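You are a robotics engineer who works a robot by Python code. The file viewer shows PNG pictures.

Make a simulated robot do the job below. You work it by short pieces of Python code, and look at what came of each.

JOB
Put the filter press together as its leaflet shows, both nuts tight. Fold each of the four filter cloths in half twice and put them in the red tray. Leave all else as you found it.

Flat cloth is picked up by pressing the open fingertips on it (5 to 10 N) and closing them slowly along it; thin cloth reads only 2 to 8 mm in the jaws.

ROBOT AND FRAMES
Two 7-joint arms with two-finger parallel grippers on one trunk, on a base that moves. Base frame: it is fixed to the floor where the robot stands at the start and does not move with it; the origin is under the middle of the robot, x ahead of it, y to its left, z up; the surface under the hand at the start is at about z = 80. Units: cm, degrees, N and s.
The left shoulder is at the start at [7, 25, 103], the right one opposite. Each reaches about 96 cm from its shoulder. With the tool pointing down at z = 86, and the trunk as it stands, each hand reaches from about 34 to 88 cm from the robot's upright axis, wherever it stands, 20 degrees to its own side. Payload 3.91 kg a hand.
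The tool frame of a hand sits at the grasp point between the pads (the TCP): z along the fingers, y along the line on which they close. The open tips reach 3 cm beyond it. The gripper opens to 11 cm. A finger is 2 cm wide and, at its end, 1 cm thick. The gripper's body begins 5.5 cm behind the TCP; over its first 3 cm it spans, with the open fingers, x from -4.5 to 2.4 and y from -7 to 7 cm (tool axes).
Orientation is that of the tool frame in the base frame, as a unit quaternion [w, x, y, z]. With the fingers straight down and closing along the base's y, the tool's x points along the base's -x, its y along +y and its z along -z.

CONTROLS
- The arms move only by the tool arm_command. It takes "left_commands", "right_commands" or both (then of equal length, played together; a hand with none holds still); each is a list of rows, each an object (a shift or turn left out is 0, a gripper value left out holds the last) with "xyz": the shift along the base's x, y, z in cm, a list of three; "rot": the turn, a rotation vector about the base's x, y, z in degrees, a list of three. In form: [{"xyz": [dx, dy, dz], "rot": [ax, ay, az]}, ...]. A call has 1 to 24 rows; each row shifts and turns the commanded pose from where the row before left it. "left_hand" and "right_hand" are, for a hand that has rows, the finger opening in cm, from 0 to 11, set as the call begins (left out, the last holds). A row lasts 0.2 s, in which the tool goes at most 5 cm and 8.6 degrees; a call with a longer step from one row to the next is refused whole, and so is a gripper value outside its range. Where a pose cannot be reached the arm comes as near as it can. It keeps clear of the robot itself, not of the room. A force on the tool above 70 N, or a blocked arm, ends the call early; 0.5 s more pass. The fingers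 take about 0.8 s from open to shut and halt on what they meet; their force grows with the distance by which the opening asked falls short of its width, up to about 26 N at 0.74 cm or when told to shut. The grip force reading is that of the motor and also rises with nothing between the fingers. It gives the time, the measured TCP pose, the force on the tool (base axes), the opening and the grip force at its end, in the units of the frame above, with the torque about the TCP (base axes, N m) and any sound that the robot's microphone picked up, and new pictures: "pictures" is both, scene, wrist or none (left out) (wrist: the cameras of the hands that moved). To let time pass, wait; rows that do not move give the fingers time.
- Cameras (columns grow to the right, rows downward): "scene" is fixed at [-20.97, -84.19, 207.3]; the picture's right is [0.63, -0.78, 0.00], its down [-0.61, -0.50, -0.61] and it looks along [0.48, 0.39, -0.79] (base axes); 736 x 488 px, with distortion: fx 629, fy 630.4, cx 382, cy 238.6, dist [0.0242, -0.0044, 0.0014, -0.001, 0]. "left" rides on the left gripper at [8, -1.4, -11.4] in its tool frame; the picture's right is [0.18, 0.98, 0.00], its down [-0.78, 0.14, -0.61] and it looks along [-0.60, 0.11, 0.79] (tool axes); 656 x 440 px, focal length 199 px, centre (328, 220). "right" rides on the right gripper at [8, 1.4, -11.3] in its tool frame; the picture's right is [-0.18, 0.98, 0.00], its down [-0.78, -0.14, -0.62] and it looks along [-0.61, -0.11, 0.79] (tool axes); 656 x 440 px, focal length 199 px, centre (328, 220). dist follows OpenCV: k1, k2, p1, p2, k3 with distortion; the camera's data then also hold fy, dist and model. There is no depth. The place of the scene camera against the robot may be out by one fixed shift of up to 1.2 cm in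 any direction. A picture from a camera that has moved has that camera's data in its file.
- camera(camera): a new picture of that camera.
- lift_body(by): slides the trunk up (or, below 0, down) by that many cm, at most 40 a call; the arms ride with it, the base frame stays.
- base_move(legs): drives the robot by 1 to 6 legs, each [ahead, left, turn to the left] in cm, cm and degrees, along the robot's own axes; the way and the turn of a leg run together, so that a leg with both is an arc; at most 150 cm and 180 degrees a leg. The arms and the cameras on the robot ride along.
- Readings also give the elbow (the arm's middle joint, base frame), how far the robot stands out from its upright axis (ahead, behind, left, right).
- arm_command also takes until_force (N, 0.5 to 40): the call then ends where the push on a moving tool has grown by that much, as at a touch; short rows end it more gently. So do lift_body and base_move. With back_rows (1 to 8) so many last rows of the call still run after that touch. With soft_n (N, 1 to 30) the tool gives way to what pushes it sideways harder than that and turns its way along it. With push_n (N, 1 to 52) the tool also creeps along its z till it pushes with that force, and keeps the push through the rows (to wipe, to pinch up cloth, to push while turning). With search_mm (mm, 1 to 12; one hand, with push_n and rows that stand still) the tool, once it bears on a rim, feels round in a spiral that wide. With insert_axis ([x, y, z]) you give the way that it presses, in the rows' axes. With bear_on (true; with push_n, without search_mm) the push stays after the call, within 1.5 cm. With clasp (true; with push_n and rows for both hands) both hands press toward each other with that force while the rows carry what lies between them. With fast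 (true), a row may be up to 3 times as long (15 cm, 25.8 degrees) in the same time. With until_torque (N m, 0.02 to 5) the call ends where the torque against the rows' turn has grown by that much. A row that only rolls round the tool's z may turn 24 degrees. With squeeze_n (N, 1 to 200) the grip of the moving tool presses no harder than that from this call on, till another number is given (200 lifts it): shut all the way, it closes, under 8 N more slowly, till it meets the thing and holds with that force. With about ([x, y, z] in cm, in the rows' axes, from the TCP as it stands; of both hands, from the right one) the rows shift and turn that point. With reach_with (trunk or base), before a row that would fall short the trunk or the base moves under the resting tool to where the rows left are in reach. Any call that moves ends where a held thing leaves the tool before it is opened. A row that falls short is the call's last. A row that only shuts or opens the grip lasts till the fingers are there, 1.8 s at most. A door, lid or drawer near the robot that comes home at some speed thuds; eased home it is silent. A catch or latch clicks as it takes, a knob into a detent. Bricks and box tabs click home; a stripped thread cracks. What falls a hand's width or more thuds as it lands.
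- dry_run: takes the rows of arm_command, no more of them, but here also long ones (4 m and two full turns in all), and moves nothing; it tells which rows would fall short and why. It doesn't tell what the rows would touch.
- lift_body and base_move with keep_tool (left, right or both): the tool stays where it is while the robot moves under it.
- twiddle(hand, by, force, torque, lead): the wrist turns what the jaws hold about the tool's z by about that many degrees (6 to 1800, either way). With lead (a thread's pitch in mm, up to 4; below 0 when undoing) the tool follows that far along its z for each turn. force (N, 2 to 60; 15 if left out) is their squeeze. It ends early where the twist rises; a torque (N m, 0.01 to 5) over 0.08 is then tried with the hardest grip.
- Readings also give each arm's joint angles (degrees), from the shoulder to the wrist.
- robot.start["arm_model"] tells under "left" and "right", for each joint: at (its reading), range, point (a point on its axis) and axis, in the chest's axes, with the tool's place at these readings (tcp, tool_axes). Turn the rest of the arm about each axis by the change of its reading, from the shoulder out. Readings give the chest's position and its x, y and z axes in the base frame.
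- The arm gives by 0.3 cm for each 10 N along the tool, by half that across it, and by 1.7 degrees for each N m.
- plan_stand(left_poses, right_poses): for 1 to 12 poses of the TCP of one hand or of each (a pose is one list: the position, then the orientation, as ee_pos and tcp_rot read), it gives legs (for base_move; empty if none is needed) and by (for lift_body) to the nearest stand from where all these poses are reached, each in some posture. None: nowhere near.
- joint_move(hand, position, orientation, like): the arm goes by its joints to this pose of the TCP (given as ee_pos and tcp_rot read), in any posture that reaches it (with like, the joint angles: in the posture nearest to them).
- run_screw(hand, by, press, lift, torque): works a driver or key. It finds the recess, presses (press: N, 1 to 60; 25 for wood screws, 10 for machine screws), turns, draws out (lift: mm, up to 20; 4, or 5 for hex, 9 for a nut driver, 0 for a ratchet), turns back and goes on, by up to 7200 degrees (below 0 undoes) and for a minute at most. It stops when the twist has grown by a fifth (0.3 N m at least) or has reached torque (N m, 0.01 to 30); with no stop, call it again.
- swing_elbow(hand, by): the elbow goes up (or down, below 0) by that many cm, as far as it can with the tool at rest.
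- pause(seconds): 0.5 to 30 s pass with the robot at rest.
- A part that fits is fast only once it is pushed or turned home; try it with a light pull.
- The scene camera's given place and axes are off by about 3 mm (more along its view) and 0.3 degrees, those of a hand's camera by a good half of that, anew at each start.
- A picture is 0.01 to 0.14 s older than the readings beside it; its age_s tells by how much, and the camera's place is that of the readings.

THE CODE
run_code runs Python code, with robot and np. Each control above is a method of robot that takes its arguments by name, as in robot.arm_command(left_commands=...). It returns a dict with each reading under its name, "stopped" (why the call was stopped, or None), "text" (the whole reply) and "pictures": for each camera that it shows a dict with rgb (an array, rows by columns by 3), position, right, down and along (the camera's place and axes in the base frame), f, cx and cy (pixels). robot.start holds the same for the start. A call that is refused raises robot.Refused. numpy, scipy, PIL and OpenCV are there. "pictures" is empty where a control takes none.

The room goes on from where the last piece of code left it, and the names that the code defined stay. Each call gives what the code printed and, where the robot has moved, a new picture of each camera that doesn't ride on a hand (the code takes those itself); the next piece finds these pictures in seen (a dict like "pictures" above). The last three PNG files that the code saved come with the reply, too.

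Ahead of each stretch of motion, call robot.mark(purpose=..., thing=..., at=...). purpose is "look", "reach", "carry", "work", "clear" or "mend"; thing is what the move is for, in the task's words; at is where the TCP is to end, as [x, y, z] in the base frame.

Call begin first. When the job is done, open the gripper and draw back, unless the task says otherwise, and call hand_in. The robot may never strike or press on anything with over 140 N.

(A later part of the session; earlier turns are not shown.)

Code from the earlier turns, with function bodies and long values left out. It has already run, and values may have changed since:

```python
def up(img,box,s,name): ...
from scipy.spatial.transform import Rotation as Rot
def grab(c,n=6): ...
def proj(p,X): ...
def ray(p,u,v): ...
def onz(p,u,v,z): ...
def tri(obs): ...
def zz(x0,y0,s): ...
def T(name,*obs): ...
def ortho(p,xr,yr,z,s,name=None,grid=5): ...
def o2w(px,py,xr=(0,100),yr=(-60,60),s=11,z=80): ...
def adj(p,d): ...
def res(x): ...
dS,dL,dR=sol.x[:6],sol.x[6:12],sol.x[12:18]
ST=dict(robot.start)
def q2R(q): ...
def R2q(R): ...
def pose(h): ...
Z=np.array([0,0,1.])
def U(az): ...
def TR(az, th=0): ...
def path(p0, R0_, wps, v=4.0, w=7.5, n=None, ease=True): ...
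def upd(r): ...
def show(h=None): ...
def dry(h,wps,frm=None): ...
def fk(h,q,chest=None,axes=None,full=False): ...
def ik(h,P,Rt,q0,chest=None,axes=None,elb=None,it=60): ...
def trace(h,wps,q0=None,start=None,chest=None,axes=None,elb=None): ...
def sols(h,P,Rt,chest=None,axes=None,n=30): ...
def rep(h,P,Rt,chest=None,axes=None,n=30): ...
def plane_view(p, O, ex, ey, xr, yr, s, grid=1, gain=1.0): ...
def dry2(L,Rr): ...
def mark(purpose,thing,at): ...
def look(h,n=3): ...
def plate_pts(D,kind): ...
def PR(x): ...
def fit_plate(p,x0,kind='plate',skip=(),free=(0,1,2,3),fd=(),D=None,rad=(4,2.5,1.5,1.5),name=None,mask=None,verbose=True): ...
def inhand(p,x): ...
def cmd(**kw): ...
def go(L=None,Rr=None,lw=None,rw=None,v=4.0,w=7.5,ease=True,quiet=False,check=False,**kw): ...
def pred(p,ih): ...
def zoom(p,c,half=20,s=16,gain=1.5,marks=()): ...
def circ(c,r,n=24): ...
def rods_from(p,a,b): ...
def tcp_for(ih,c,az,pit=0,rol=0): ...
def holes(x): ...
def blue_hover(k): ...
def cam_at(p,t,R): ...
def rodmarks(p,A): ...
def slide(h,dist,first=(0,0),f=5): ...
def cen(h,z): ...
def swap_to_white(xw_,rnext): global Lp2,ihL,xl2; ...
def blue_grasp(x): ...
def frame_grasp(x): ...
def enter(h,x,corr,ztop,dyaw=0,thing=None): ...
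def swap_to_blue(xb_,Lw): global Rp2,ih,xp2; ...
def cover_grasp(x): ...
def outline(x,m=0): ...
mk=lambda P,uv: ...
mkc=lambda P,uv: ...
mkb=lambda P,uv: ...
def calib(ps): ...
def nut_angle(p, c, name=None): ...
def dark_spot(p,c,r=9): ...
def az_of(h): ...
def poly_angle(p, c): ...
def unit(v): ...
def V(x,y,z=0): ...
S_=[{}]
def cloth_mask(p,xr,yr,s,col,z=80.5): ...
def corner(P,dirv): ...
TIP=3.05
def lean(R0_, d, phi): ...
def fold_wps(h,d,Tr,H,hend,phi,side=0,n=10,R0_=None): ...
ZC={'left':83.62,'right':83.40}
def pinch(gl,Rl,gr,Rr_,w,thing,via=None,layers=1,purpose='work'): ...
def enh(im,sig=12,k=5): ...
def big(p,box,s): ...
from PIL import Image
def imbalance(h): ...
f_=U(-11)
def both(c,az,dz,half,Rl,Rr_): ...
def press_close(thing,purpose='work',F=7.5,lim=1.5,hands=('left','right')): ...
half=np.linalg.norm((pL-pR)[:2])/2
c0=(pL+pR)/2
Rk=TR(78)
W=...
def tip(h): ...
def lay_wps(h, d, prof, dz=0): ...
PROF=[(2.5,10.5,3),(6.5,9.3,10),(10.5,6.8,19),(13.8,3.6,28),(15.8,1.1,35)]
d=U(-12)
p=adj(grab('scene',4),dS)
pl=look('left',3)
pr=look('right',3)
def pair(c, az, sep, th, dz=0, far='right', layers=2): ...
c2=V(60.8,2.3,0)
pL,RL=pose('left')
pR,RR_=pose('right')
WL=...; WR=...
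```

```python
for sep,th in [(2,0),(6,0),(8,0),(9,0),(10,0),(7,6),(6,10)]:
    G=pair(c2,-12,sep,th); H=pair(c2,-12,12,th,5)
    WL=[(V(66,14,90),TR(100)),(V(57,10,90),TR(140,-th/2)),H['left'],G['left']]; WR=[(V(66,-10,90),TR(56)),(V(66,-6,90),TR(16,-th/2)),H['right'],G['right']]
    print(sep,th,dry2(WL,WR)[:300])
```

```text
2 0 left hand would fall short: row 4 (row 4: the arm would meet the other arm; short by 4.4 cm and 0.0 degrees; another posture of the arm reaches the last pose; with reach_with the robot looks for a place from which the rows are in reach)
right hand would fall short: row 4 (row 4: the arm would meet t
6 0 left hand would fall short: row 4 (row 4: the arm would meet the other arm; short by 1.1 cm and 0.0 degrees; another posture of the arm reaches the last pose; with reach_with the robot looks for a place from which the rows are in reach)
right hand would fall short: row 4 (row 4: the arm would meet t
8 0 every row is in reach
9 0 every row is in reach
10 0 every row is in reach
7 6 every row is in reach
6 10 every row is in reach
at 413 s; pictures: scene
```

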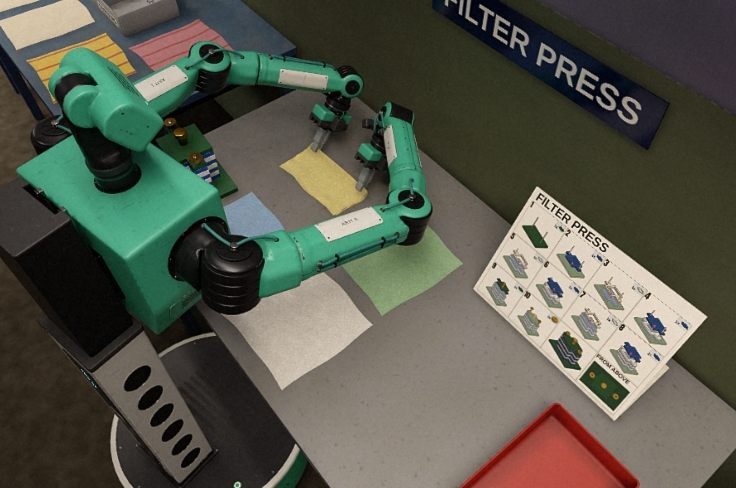

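```python
def slide_off(h,d,n=3.2):
    p,R=pose(h); return (p+d*n*0.72+Z*n*0.7,lean(R,d,-5))
H=pair(c2,-12,11,10,5)
a=slide_off('left',d); b=slide_off('right',d)
mark('clear','yellow filter cloth',a[0])
cmd(left_commands=S_,right_commands=S_,left_hand=1.4,right_hand=1.4)
WL=[a,(V(68,14,90.5),lean(TR(98),d,15)),(V(58,11,90.5),TR(140,-5)),H['left']]; WR=[b,(V(66,-11,90.5),lean(TR(58),d,15)),(V(66,-7,90.5),TR(16,-5)),H['right']]
print(dry2(WL,WR))
mark('reach','yellow filter cloth',H['left'][0])
go(L=WL,Rr=WR,v=4,w=8,check=True)
p=adj(grab('scene',4),dS)
pl=look('left',3); pr=look('right',3)
a=ortho(pl,(46,78),(-16,20),80.65,20,None,2); b=ortho(pr,(46,78),(-16,20),80.45,20,None,2)
Image.fromarray((255*(np.hstack([a,b])/255.)**0.7).astype(np.uint8)).save('o.png')
Image.fromarray(np.vstack([pl['rgb'],pr['rgb']])).resize((984,1320),Image.LANCZOS).save('lr.png')
```

```text
every row is in reach
left pos [54.97, 3.59, 88.85] F [-0.1, 0.0, -0.1] M [-0.03, 0.0, 0.01] w 1.44 0.1 j [109.5, 17.8, -123.8, 113.2, 86.0, -56.1, 82.0] elb [47.89, 35.69, 127.09]
t 418.2 stopped None chest [4.62, 0.03, 115.31]
right pos [66.74, 1.08, 88.57] F [-0.1, 0.1, 0.1] M [-0.01, -0.01, 0.01] w 1.44 0.0 j [81.7, 11.6, -88.8, 73.2, -88.2, 90.3, 73.8] elb [50.31, -31.1, 109.7]
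t 418.2 stopped None chest [4.62, 0.03, 115.31]
at 418 s; pictures: scene, o.png, lr.png
```

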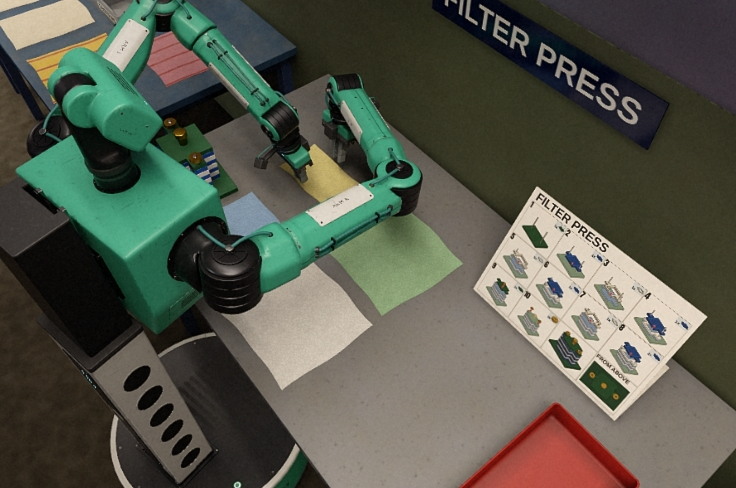

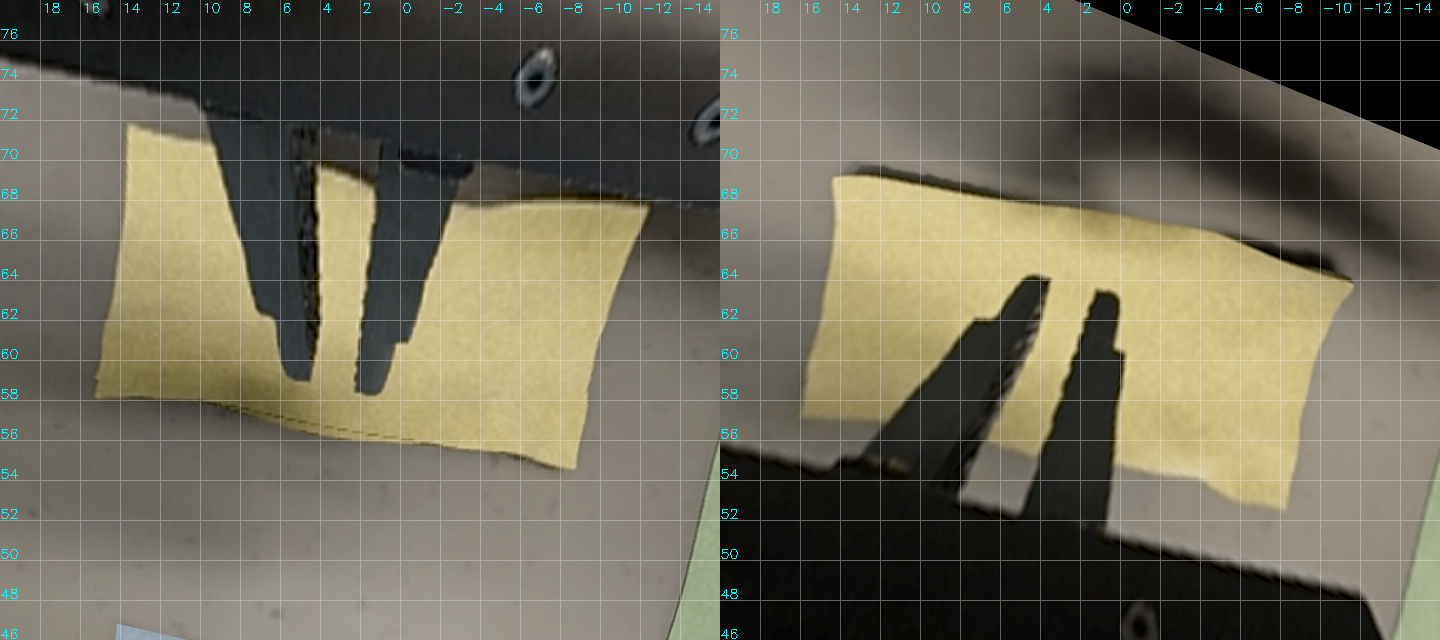

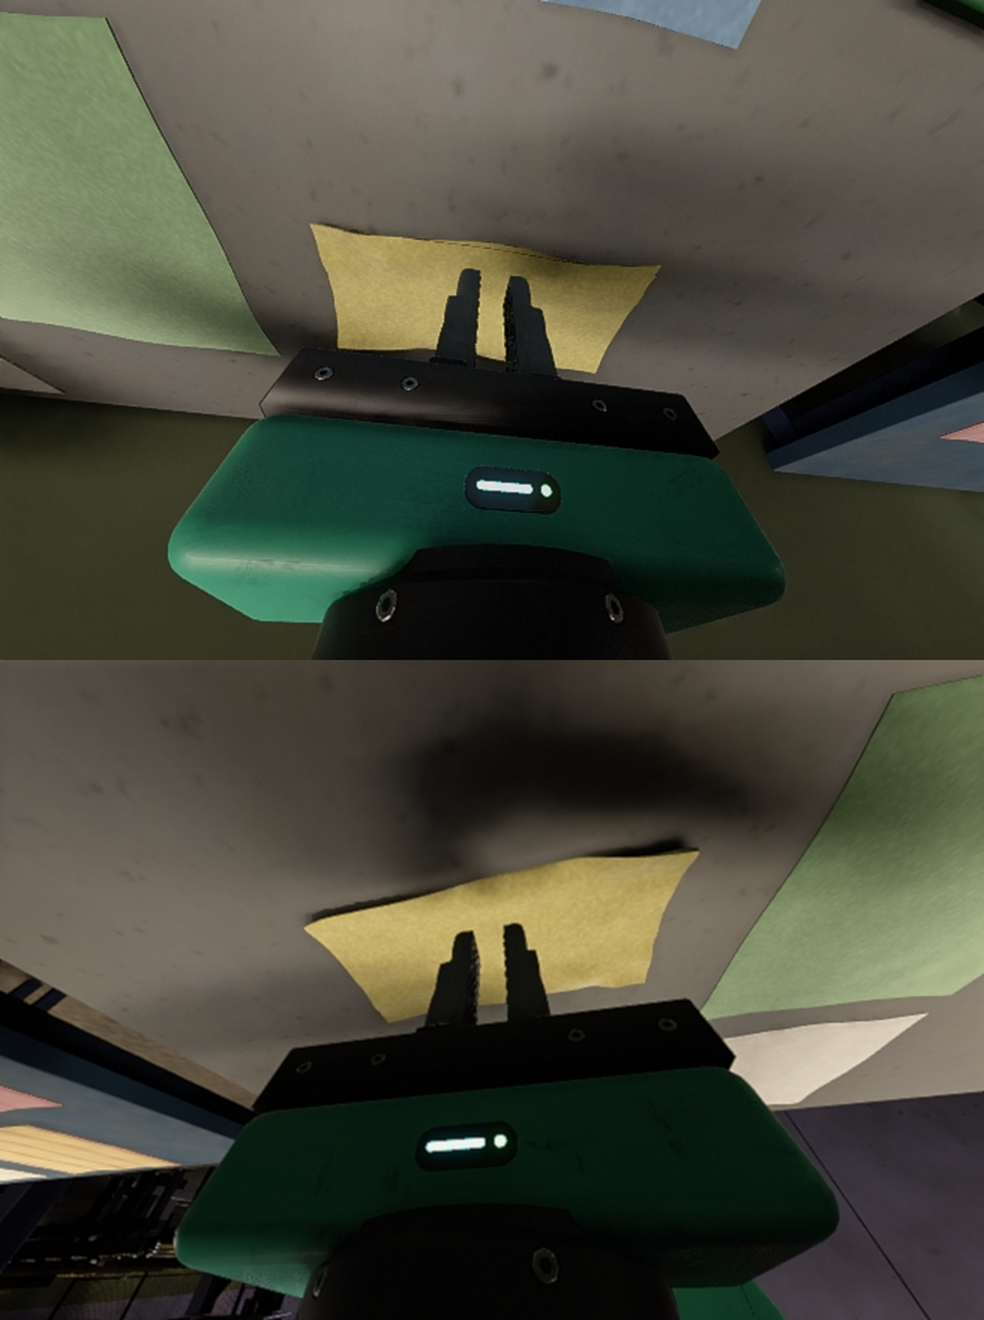

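```python
G=pair(V(62.15,2.25,0),-9.5,7.6,10,0.15); H=pair(V(62.15,2.25,0),-9.5,8,10,2)
mark('reach','yellow filter cloth',G['left'][0])
go(L=[H['left'],G['left']],Rr=[H['right'],G['right']],lw=4.4,rw=4.4,v=2.5,check=True)
press_close('yellow filter cloth',F=8)
pl=look('left',3); pr=look('right',3)
a=ortho(pl,(46,78),(-16,20),80.65,20,None,2); b=ortho(pr,(46,78),(-16,20),80.45,20,None,2)
Image.fromarray((255*(np.hstack([a,b])/255.)**0.7).astype(np.uint8)).save('o.png')
Image.fromarray(np.vstack([zoom(pl,(328,190),half=130,s=3,gain=1.6)[150:630],zoom(pr,(328,190),half=130,s=3,gain=1.6)[150:630]])).save('lr.png')
```

```text
left pos [57.84, 2.96, 83.98] F [0.1, 0.2, -0.1] M [-0.06, 0.0, 0.01] w 4.45 0.0 j [104.1, 15.0, -126.1, 105.8, 83.9, -53.6, 81.9] elb [49.3, 33.81, 123.68]
t 419.5 stopped None chest [4.63, 0.03, 115.26]
right pos [66.39, 1.55, 83.79] F [-0.3, 0.3, 0.2] M [-0.06, -0.05, 0.0] w 4.42 0.0 j [78.3, 10.8, -90.7, 71.8, -90.9, 86.6, 70.2] elb [50.01, -30.48, 107.2]
t 419.5 stopped None chest [4.63, 0.03, 115.26]
imb {'left': [0.45, 9.18], 'right': [0.29, 9.33]}
left pos [57.98, 2.87, 83.72] F [0.5, 0.5, 8.2] M [0.01, 0.04, -0.02] w 0.35 26.1 j [103.7, 14.9, -126.1, 105.4, 82.9, -53.5, 82.2] elb [49.38, 33.71, 123.4]
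right pos [66.32, 1.59, 83.55] F [-0.7, -1.1, 8.1] M [-0.05, -0.07, 0.0] w 0.42 20.3 j [78.1, 10.6, -90.9, 71.6, -91.2, 86.4, 70.2] elb [49.89, -30.39, 107.09]
t 423.1 stopped None chest [4.5, 0.01, 115.25]
at 423 s; pictures: scene, o.png, lr.png
```

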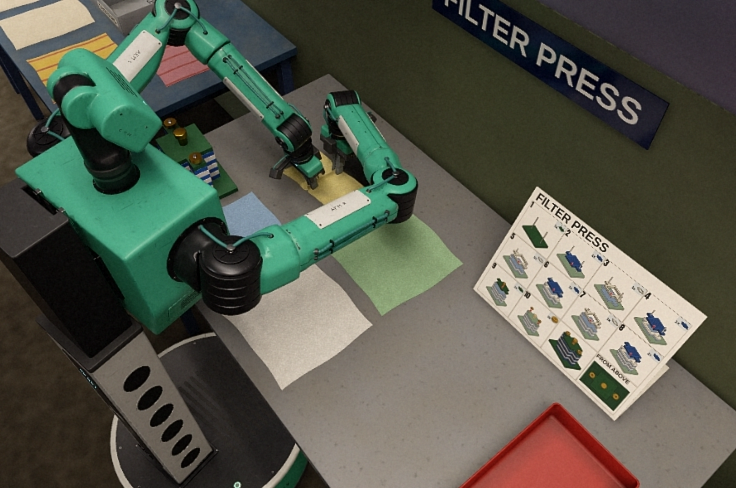

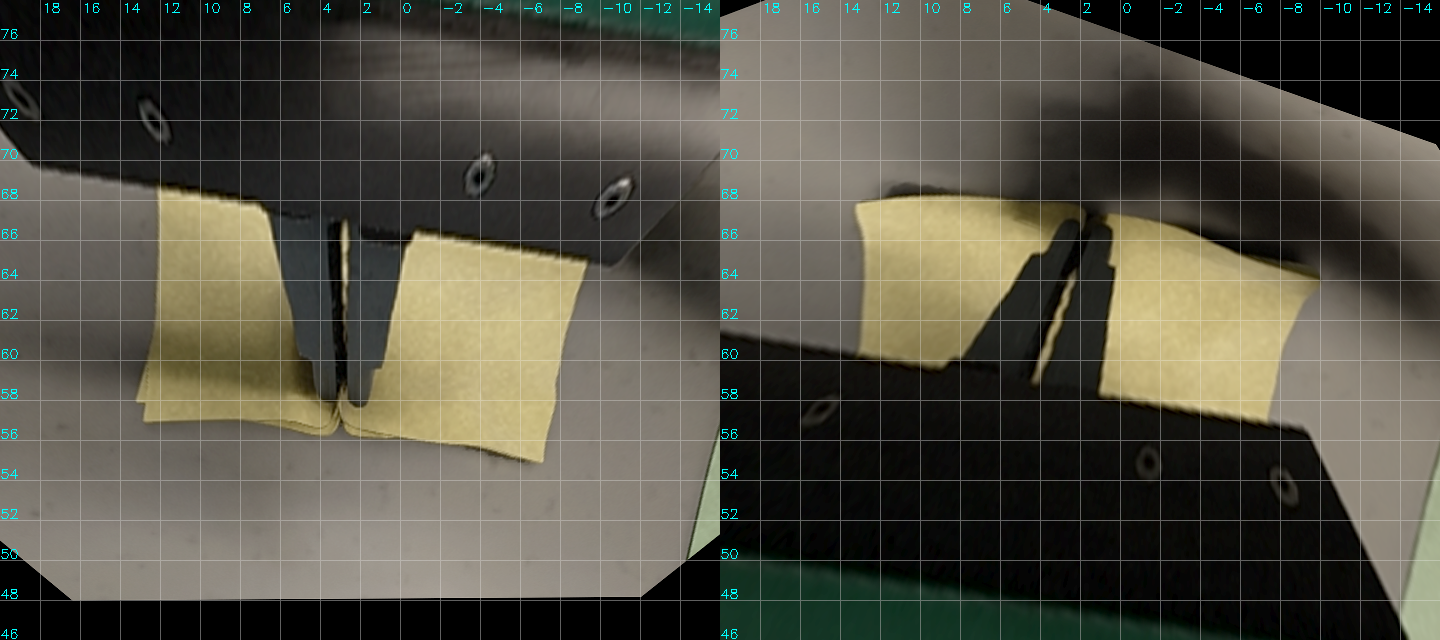

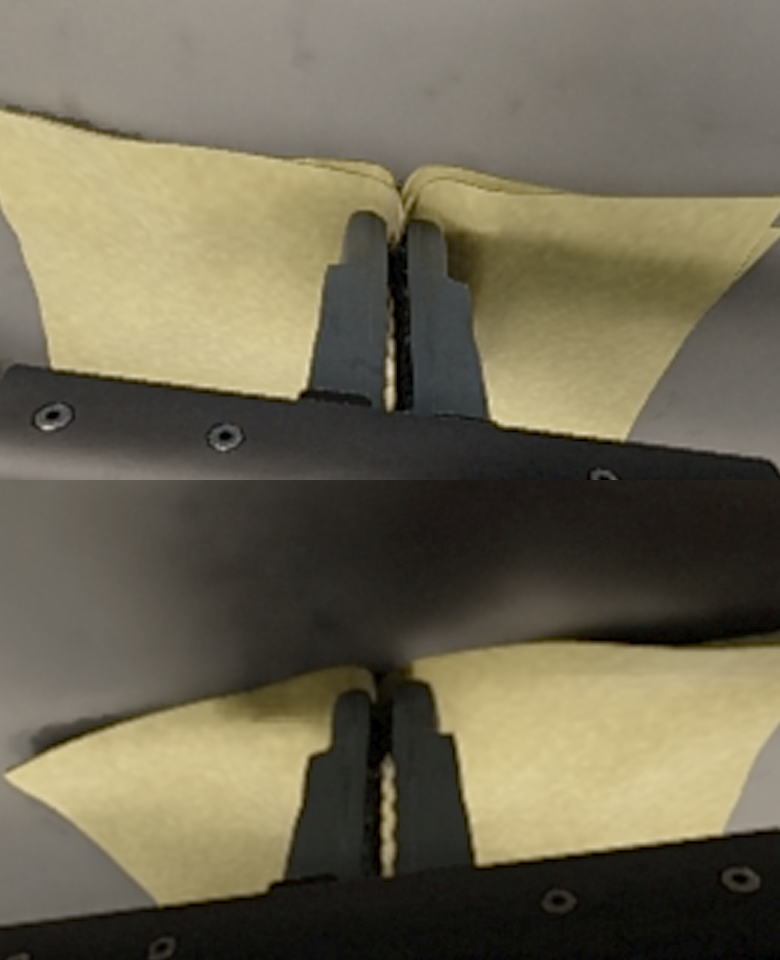

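```python
p=adj(grab('scene',4),dS)
for n,q,z in [('leaf BL',(947,578),80.4),('leaf BR',(1228,838),80.4),('leaf TL',(1073,374),102),('leaf TR',(1413,633),102),('tab R1',(1472,890),80.4),('tab R2',(1390,976),80.4),('front1',(420,620),80.4),('front2',(650,970),80.4),('trayFL',(1112,805),85),('trayL',(922,972),85),('trayF',(1275,965),85)]:
    print(n,np.round(onz(p,q[0]/2,q[1]/2,z),1))
print([ (k,v) for k,v in ST.items() if 'stand' in k or 'robot' in k])
Image.fromarray(p['rgb'][300:488,100:736]).resize((636*2,188*2),Image.LANCZOS).save('z.png')
```

```text
leaf BL [ 57.9 -49.7  80.4]
leaf BR [ 49.5 -90.3  80.4]
leaf TL [ 76.3 -51.4 102. ]
leaf TR [ 67.5 -93.9 102. ]
tab R1 [  60.1 -111.7   80.4]
tab R2 [  46.7 -108.6   80.4]
front1 [14.2 -5.1 80.4]
front2 [  1.8 -52.6  80.4]
trayFL [ 42.7 -79.4  85. ]
trayL [ 16.9 -73.7  85. ]
trayF [ 38.4 -99.   85. ]
[('robot x, y, heading', [3.71, 0.27, 0.2]), ('stands out', [75.0, 29.0, 41.0, 38.0])]
at 423 s; pictures: z.png
```

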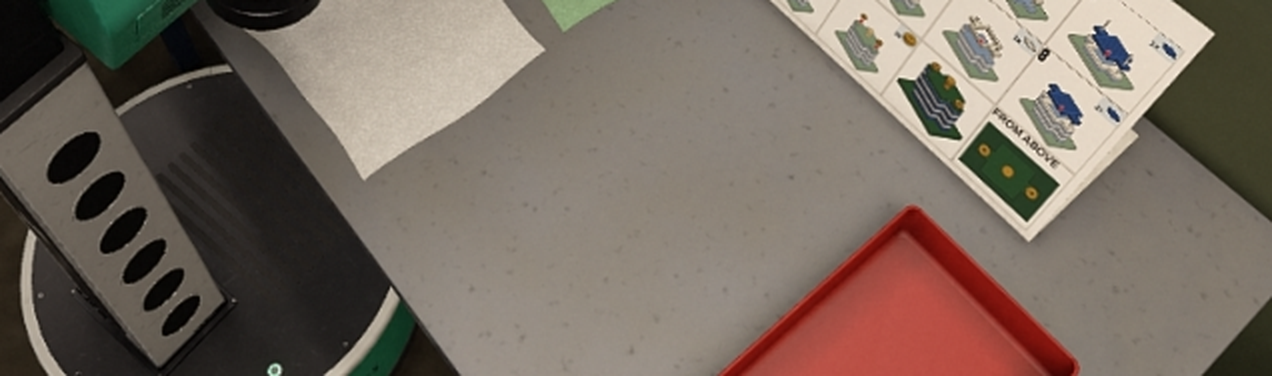

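```python
def rigid(specs):
    # specs: list of (tip-midpoint position, yaw change, lean direction or None, lean angle) -> waypoints of both hands
    P={h:pose(h) for h in ('left','right')}; m=(tip('left')+tip('right'))/2; out={'left':[],'right':[]}
    for c,yaw,dd,phi in specs:
        Q=Rot.from_rotvec(Z*np.radians(yaw)).as_matrix()
        if dd is not None: Q=lean(Q,dd,phi)
        for h in P: out[h].append((np.array(c,float)+Q@(P[h][0]-m),Q@P[h][1]))
    return out['left'],out['right']
def mid(): return (tip('left')+tip('right'))/2
m=mid(); print(m)
WL,WR=rigid([(m+5*Z,0,None,0),(m+V(-1,0,12),0,None,0),(m+V(-5,-1,17),-22,None,0),(V(52,-1,98.8),-46,None,0),(V(48,-3,99),-68,None,0)])
print(dry2(WL,WR))
mark('carry','yellow filter cloth',WL[-1][0])
go(L=WL,Rr=WR,v=3,w=7,check=True)
p=adj(grab('scene',4),dS); Image.fromarray(zoom(p,proj(p,V(48,-3,93)),half=60,s=8,gain=1.3)).save('z.png')
pl=look('left',3); pr=look('right',3)
Image.fromarray(np.hstack([zoom(pl,(328,160),half=60,s=6,gain=1.6),zoom(pr,(328,160),half=60,s=6,gain=1.6)])).save('lr.png')
```

```text
[62.171  2.23  80.631]
every row is in reach
left pos [47.05, 1.1, 101.76] F [0.2, 0.2, -0.2] M [-0.05, 0.02, 0.02] w 0.32 26.0 j [115.2, 24.8, -106.7, 122.2, 104.1, -64.1, 15.0] elb [44.9, 40.01, 130.49]
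t 426.6 stopped None chest [4.56, -0.03, 115.22]
right pos [49.03, -7.14, 101.56] F [-0.1, 0.4, 0.0] M [-0.05, -0.01, 0.04] w 0.42 20.2 j [90.4, 35.8, -81.7, 121.4, -82.5, 87.5, 163.6] elb [44.7, -46.8, 115.79]
t 426.6 stopped None chest [4.56, -0.03, 115.22]
at 427 s; pictures: scene, z.png, lr.png
```

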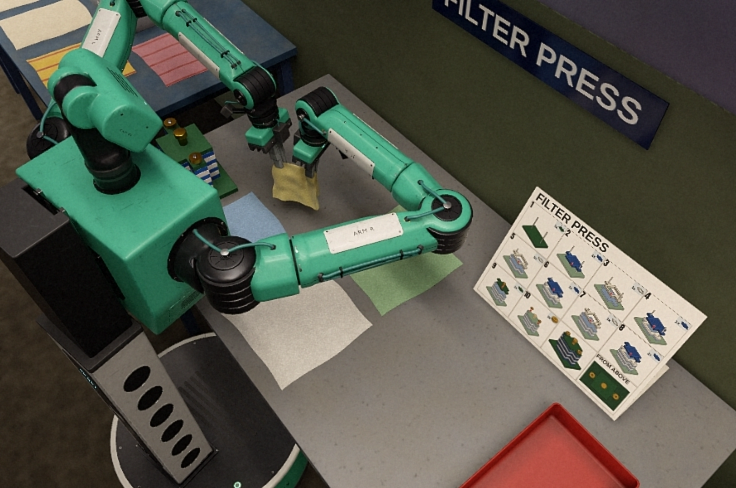

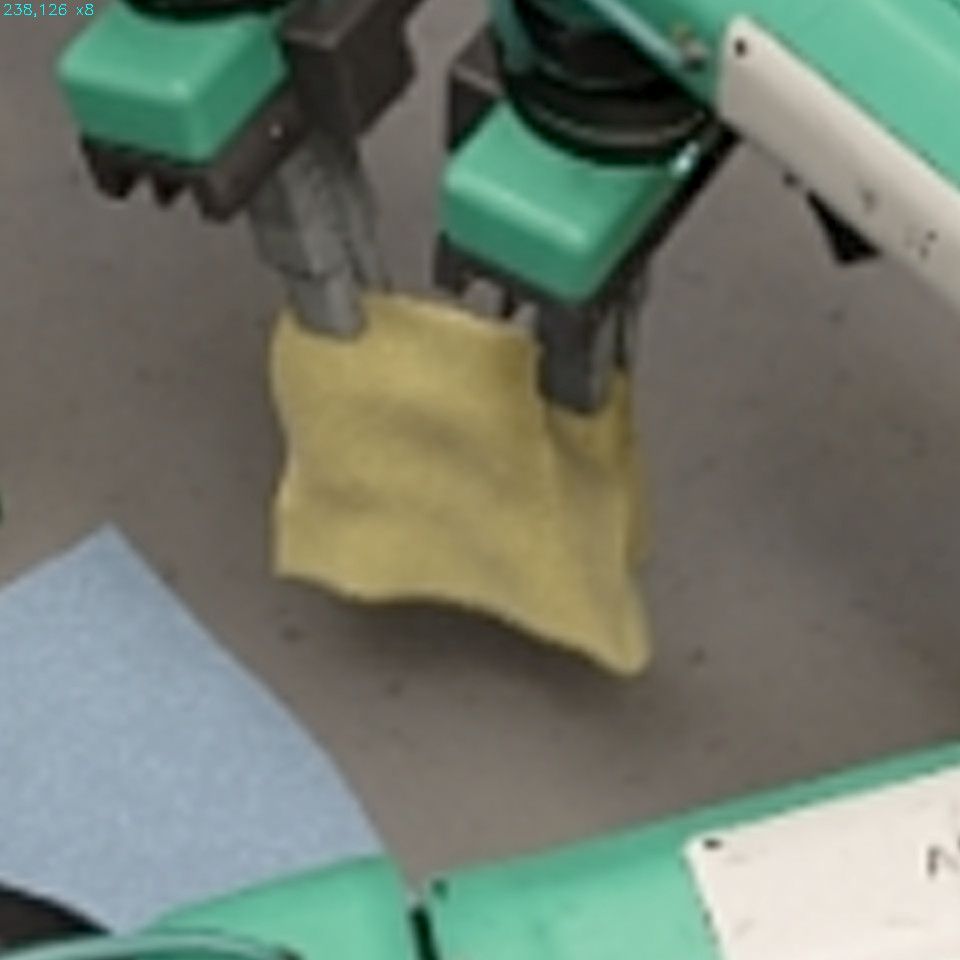

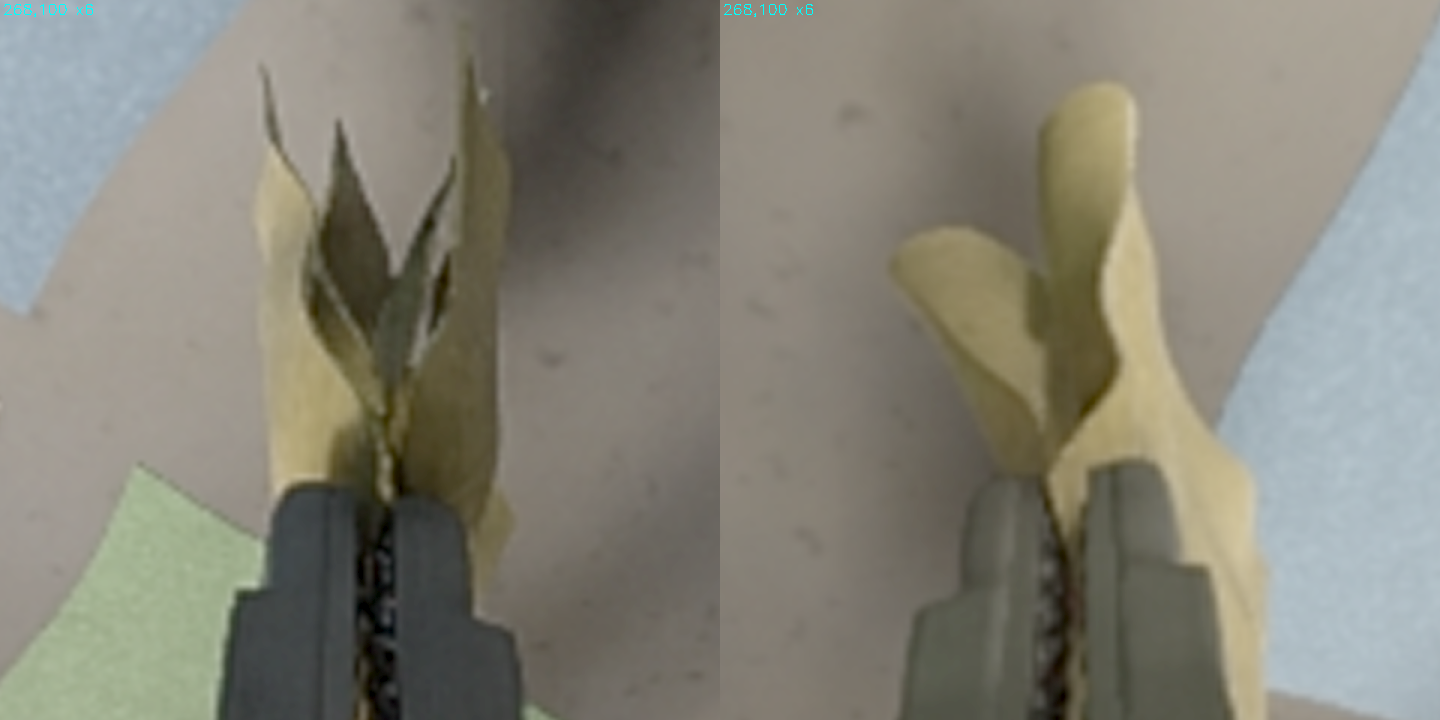

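```python
def leg_to(x,y,hd):
    x0,y0,h0=ST['robot x, y, heading']; th=np.radians(hd-h0); a=np.radians(h0)+th/2
    c=np.array([x-x0,y-y0]); k=1 if abs(th)<1e-6 else (th/2)/np.sin(th/2)
    return [float(k*(c[0]*np.cos(a)+c[1]*np.sin(a))),float(k*(-c[0]*np.sin(a)+c[1]*np.cos(a))),float(hd-h0)]
lg=leg_to(-14,-55,-25); print(lg)
mark('carry','yellow filter cloth',V(25,-76,101.7))
r=upd(robot.base_move(legs=[lg])); print(r['stopped'],ST['robot x, y, heading']); show()
pl=look('left',3); pr=look('right',3)
Image.fromarray(np.vstack([pl['rgb'],pr['rgb']])).resize((984,1320),Image.LANCZOS).save('lr.png')
a=ortho(pl,(-10,60),(-115,-60),84.5,12,None,5); b=ortho(pr,(-10,60),(-115,-60),84.5,12,None,5)
Image.fromarray((255*(np.hstack([a,b])/255.)**0.7).astype(np.uint8)).save('o.png')
```

```text
[-5.472446871880152, -58.25202709053873, -25.2]
None [-13.89, -55.1, -25.6]
left pos [25.39, -72.42, 101.76] F [0.0, -0.1, -0.1] M [-0.01, 0.01, 0.03] w 0.32 25.0 j [115.2, 24.8, -106.8, 122.2, 104.1, -64.1, 15.1] elb [40.18, -36.51, 130.5]
right pos [23.53, -80.74, 101.56] F [-0.1, 0.3, 0.1] M [-0.03, -0.02, 0.05] w 0.42 20.2 j [90.4, 35.9, -81.7, 121.7, -82.7, 87.4, 163.6] elb [2.5, -114.8, 115.81]
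t 430.7 stopped None chest [-13.46, -55.21, 115.22]
at 432 s; pictures: scene, lr.png, o.png
```

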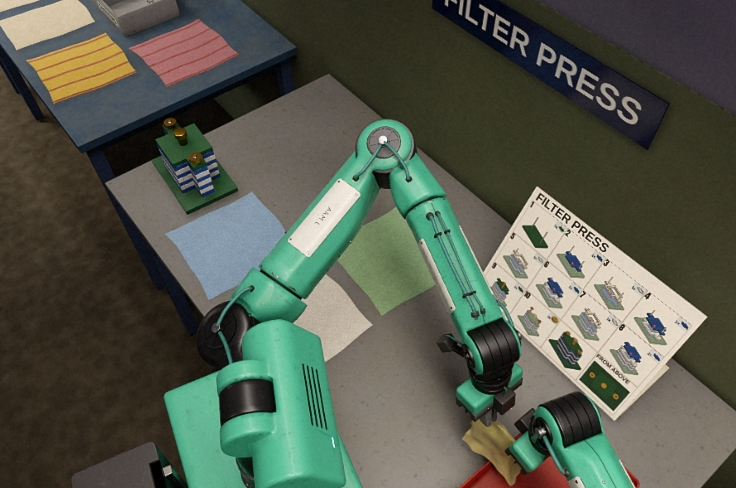

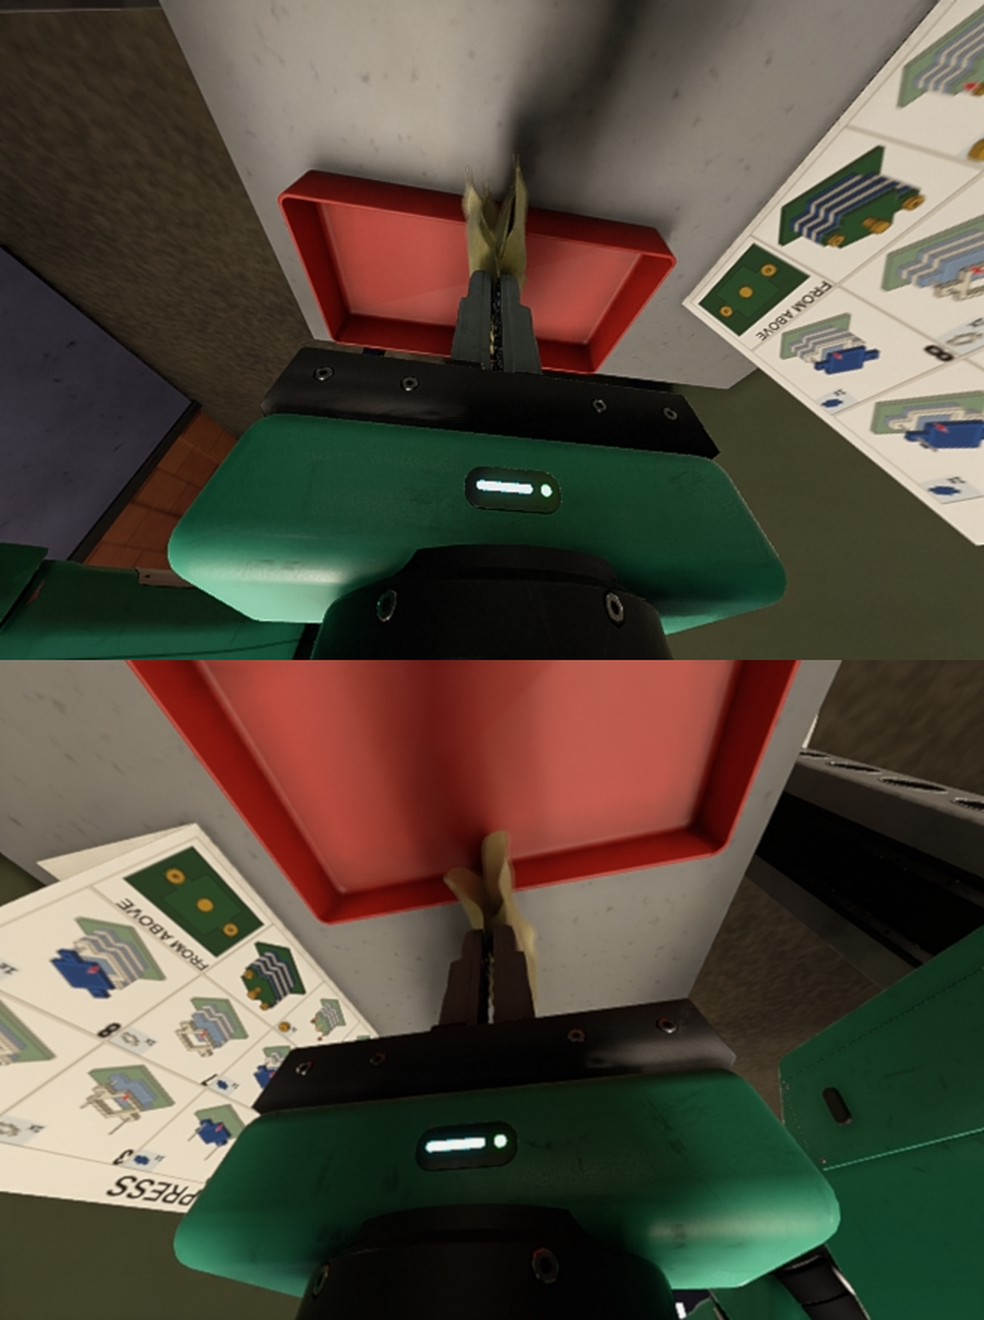

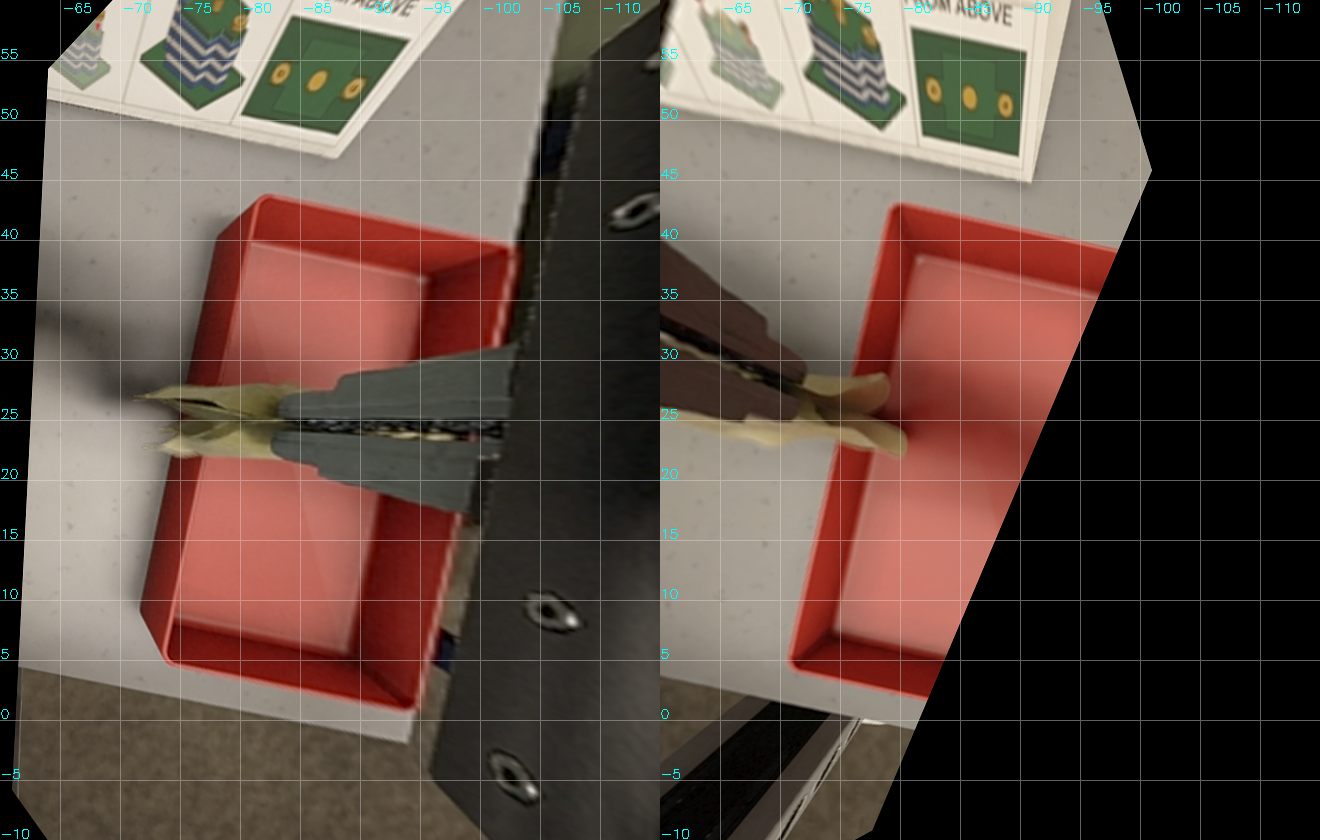

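```python
def tri2(a,ua,b,ub):
    d1=ray(a,*ua); d2=ray(b,*ub); A=np.c_[d1,-d2]; t=np.linalg.lstsq(A,b['position']-a['position'],rcond=None)[0]
    x1=a['position']+d1*t[0]; x2=b['position']+d2*t[1]; return (x1+x2)/2,np.linalg.norm(x1-x2)
for n,a,b in [('rim FL',(676,258),(323,262)),('rim NL',(277,197),(727,195))]:
    print(n,tri2(pl,np.array(a)/1.5,pr,np.array(b)/1.5))
for z in (86,86.5):
  for n,a in [('FL',(676,258)),('NL',(277,197)),('FR',(597,372)),('NR',(330,345))]: print(z,n,np.round(onz(pl,a[0]/1.5,a[1]/1.5,z),1))
for n,a in [('floor FR',(588,342)),('floor NR',(352,314)),('base NL',(308,170)),('base FL',(657,228))]: print(n,np.round(onz(pl,a[0]/1.5,a[1]/1.5,80.7),1))
for n,a in [('floor FL',(340,232)),('floor NL',(697,163))]: print(n,np.round(onz(pr,a[0]/1.5,a[1]/1.5,80.6),1))
```

```text
rim FL (array([ 42.039, -80.204,  86.116]), np.float64(0.8395077961501881))
rim NL (array([  6.324, -72.672,  87.421]), np.float64(1.0921570458290675))
86 FL [ 42.6 -80.5  86. ]
86 NL [  5.9 -73.2  86. ]
86 FR [  39.  -100.2   86. ]
86 NR [  1.2 -93.5  86. ]
86.5 FL [ 42.3 -80.2  86.5]
86.5 NL [  6.3 -73.   86.5]
86.5 FR [ 38.8 -99.5  86.5]
86.5 NR [  1.7 -92.9  86.5]
floor FR [ 38.6 -99.6  80.7]
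floor NR [  2.8 -92.7  80.7]
base NL [  6.4 -72.9  80.7]
base FL [ 42.4 -80.2  80.7]
floor FL [ 41.4 -80.3  80.6]
floor NL [  4.9 -72.1  80.6]
at 432 s; pictures: none, as the robot has not moved
```

```python
cT=V(22.2,-86.3,0); aT=U(-11.3); eT=U(78.7); ZF=80.85
def pair_az():
    v=tip('left')-tip('right'); return np.degrees(np.arctan2(v[1],v[0]))
print(pair_az(),mid())
PT=[(0,12.2,0),(1.2,10.6,2),(4.5,9.7,8),(8,7.8,16),(11,4.6,24),(12.8,1.4,30)]
def tray_specs(s0,sg,base=0,prof=PT,yaw=None):
    yaw=78.7-pair_az() if yaw is None else yaw; d=aT*sg; p0=cT+aT*s0
    sp=[(p0+d*2.5+Z*98.6,yaw,None,0),(p0+d*0.3+Z*(ZF+15),yaw,None,0)]
    for s,hh,phi in prof: sp.append((p0+d*s+Z*(ZF+base+hh),yaw,d,phi))
    return sp
for s0,sg in [(15.6,-1),(-15.6,1),(1,1),(-1,-1)]:
    WL,WR=rigid(tray_specs(s0,sg)); print(s0,sg,dry2(WL,WR)[:600])
```

```text
77.5599263427733 [ 24.462 -76.578  98.656]
15.6 -1 every row is in reach
-15.6 1 right hand would fall short: row 2, 3, 4 (row 2: joint 4 at its end (1 is at the shoulder); short by 2.5 cm and 0.0 degrees; another posture of the arm reaches the last pose; with reach_with the robot looks for a place from which the rows are in reach)
1 1 every row is in reach
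-1 -1 right hand would fall short: row 6, 7, 8 (row 6: joint 4 at its end (1 is at the shoulder); short by 0.8 cm and 1.0 degrees; the last pose is in reach with the trunk moved by 10.0 cm; with reach_with the robot looks for a place from which the rows are in reach)
at 432 s; pictures: scene
```

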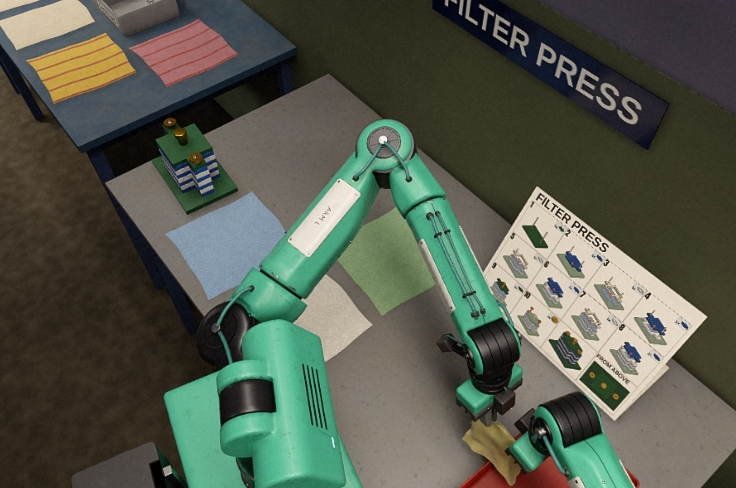

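```python
sp=tray_specs(15.4,-1); WL,WR=rigid(sp)
mark('carry','yellow filter cloth',WL[-1][0])
go(L=WL[:2],Rr=WR[:2],v=3.2,w=6,check=True,quiet=True)
go(L=WL[2:],Rr=WR[2:],v=1.8,w=4.5,check=True)
p=adj(grab('scene',4),dS)
pl=look('left',3); pr=look('right',3)
Image.fromarray(np.vstack([pl['rgb'][:260],pr['rgb'][:260]])).resize((1312,1040),Image.LANCZOS).save('lr.png')
```

```text
left pos [24.09, -82.4, 85.0] F [0.1, -0.1, 0.2] M [0.0, 0.07, 0.0] w 0.29 24.8 j [104.7, -4.6, -124.5, 113.8, 57.5, -66.5, 52.2] elb [35.99, -56.52, 124.3]
t 437.0 stopped None chest [-13.61, -55.39, 115.29]
right pos [22.5, -90.7, 84.83] F [-0.2, 0.2, 0.5] M [-0.02, 0.05, 0.0] w 0.42 20.3 j [66.9, 56.1, -90.4, 131.2, -136.8, 61.9, 157.2] elb [-12.2, -119.12, 105.91]
t 437.0 stopped None chest [-13.61, -55.39, 115.29]
at 437 s; pictures: scene, lr.png
```

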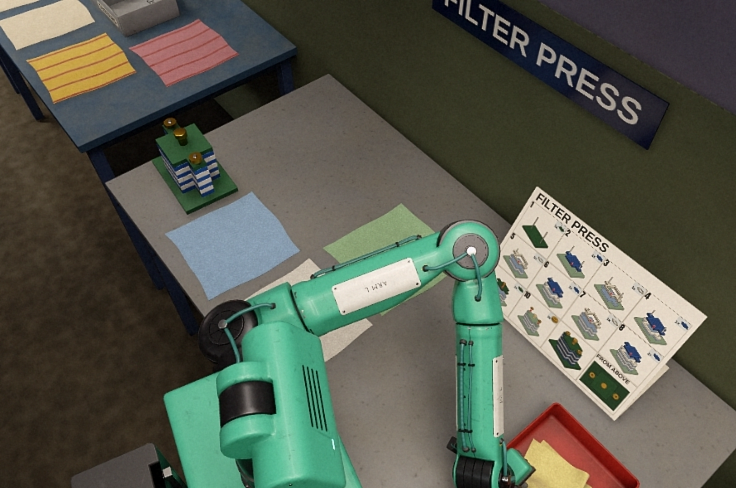

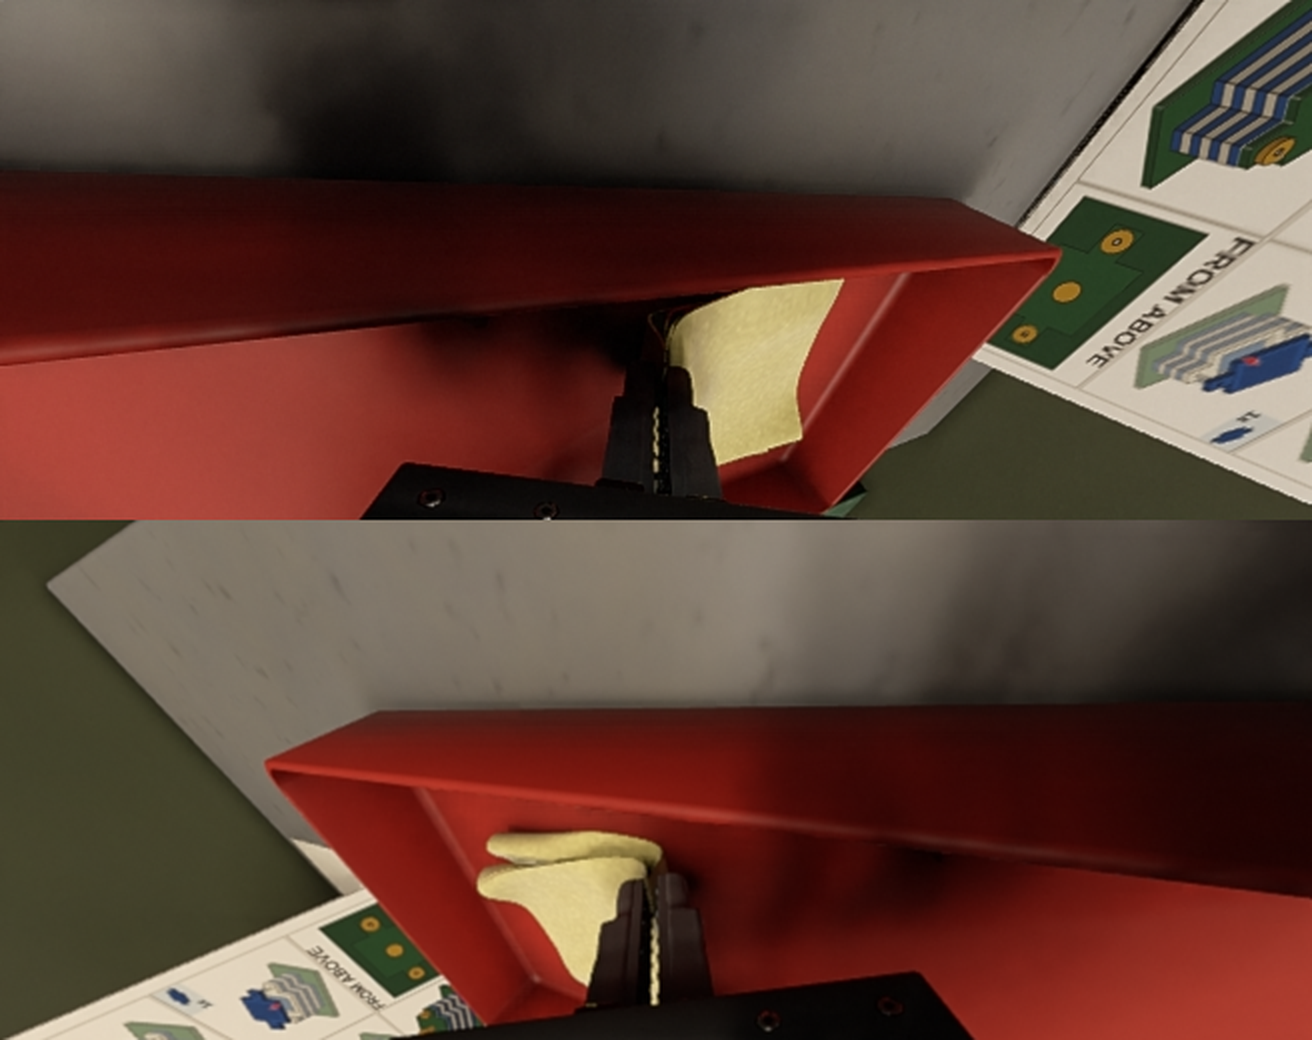

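```python
Image.fromarray(zoom(p,(560,450),half=45,s=10,gain=1.2)).save('z.png')
Image.fromarray(np.hstack([zoom(pl,(370,180),half=60,s=6,gain=2.2),zoom(pr,(290,195),half=60,s=6,gain=2.2)])).save('lr.png')
```

```text
at 437 s; pictures: z.png, lr.png
```

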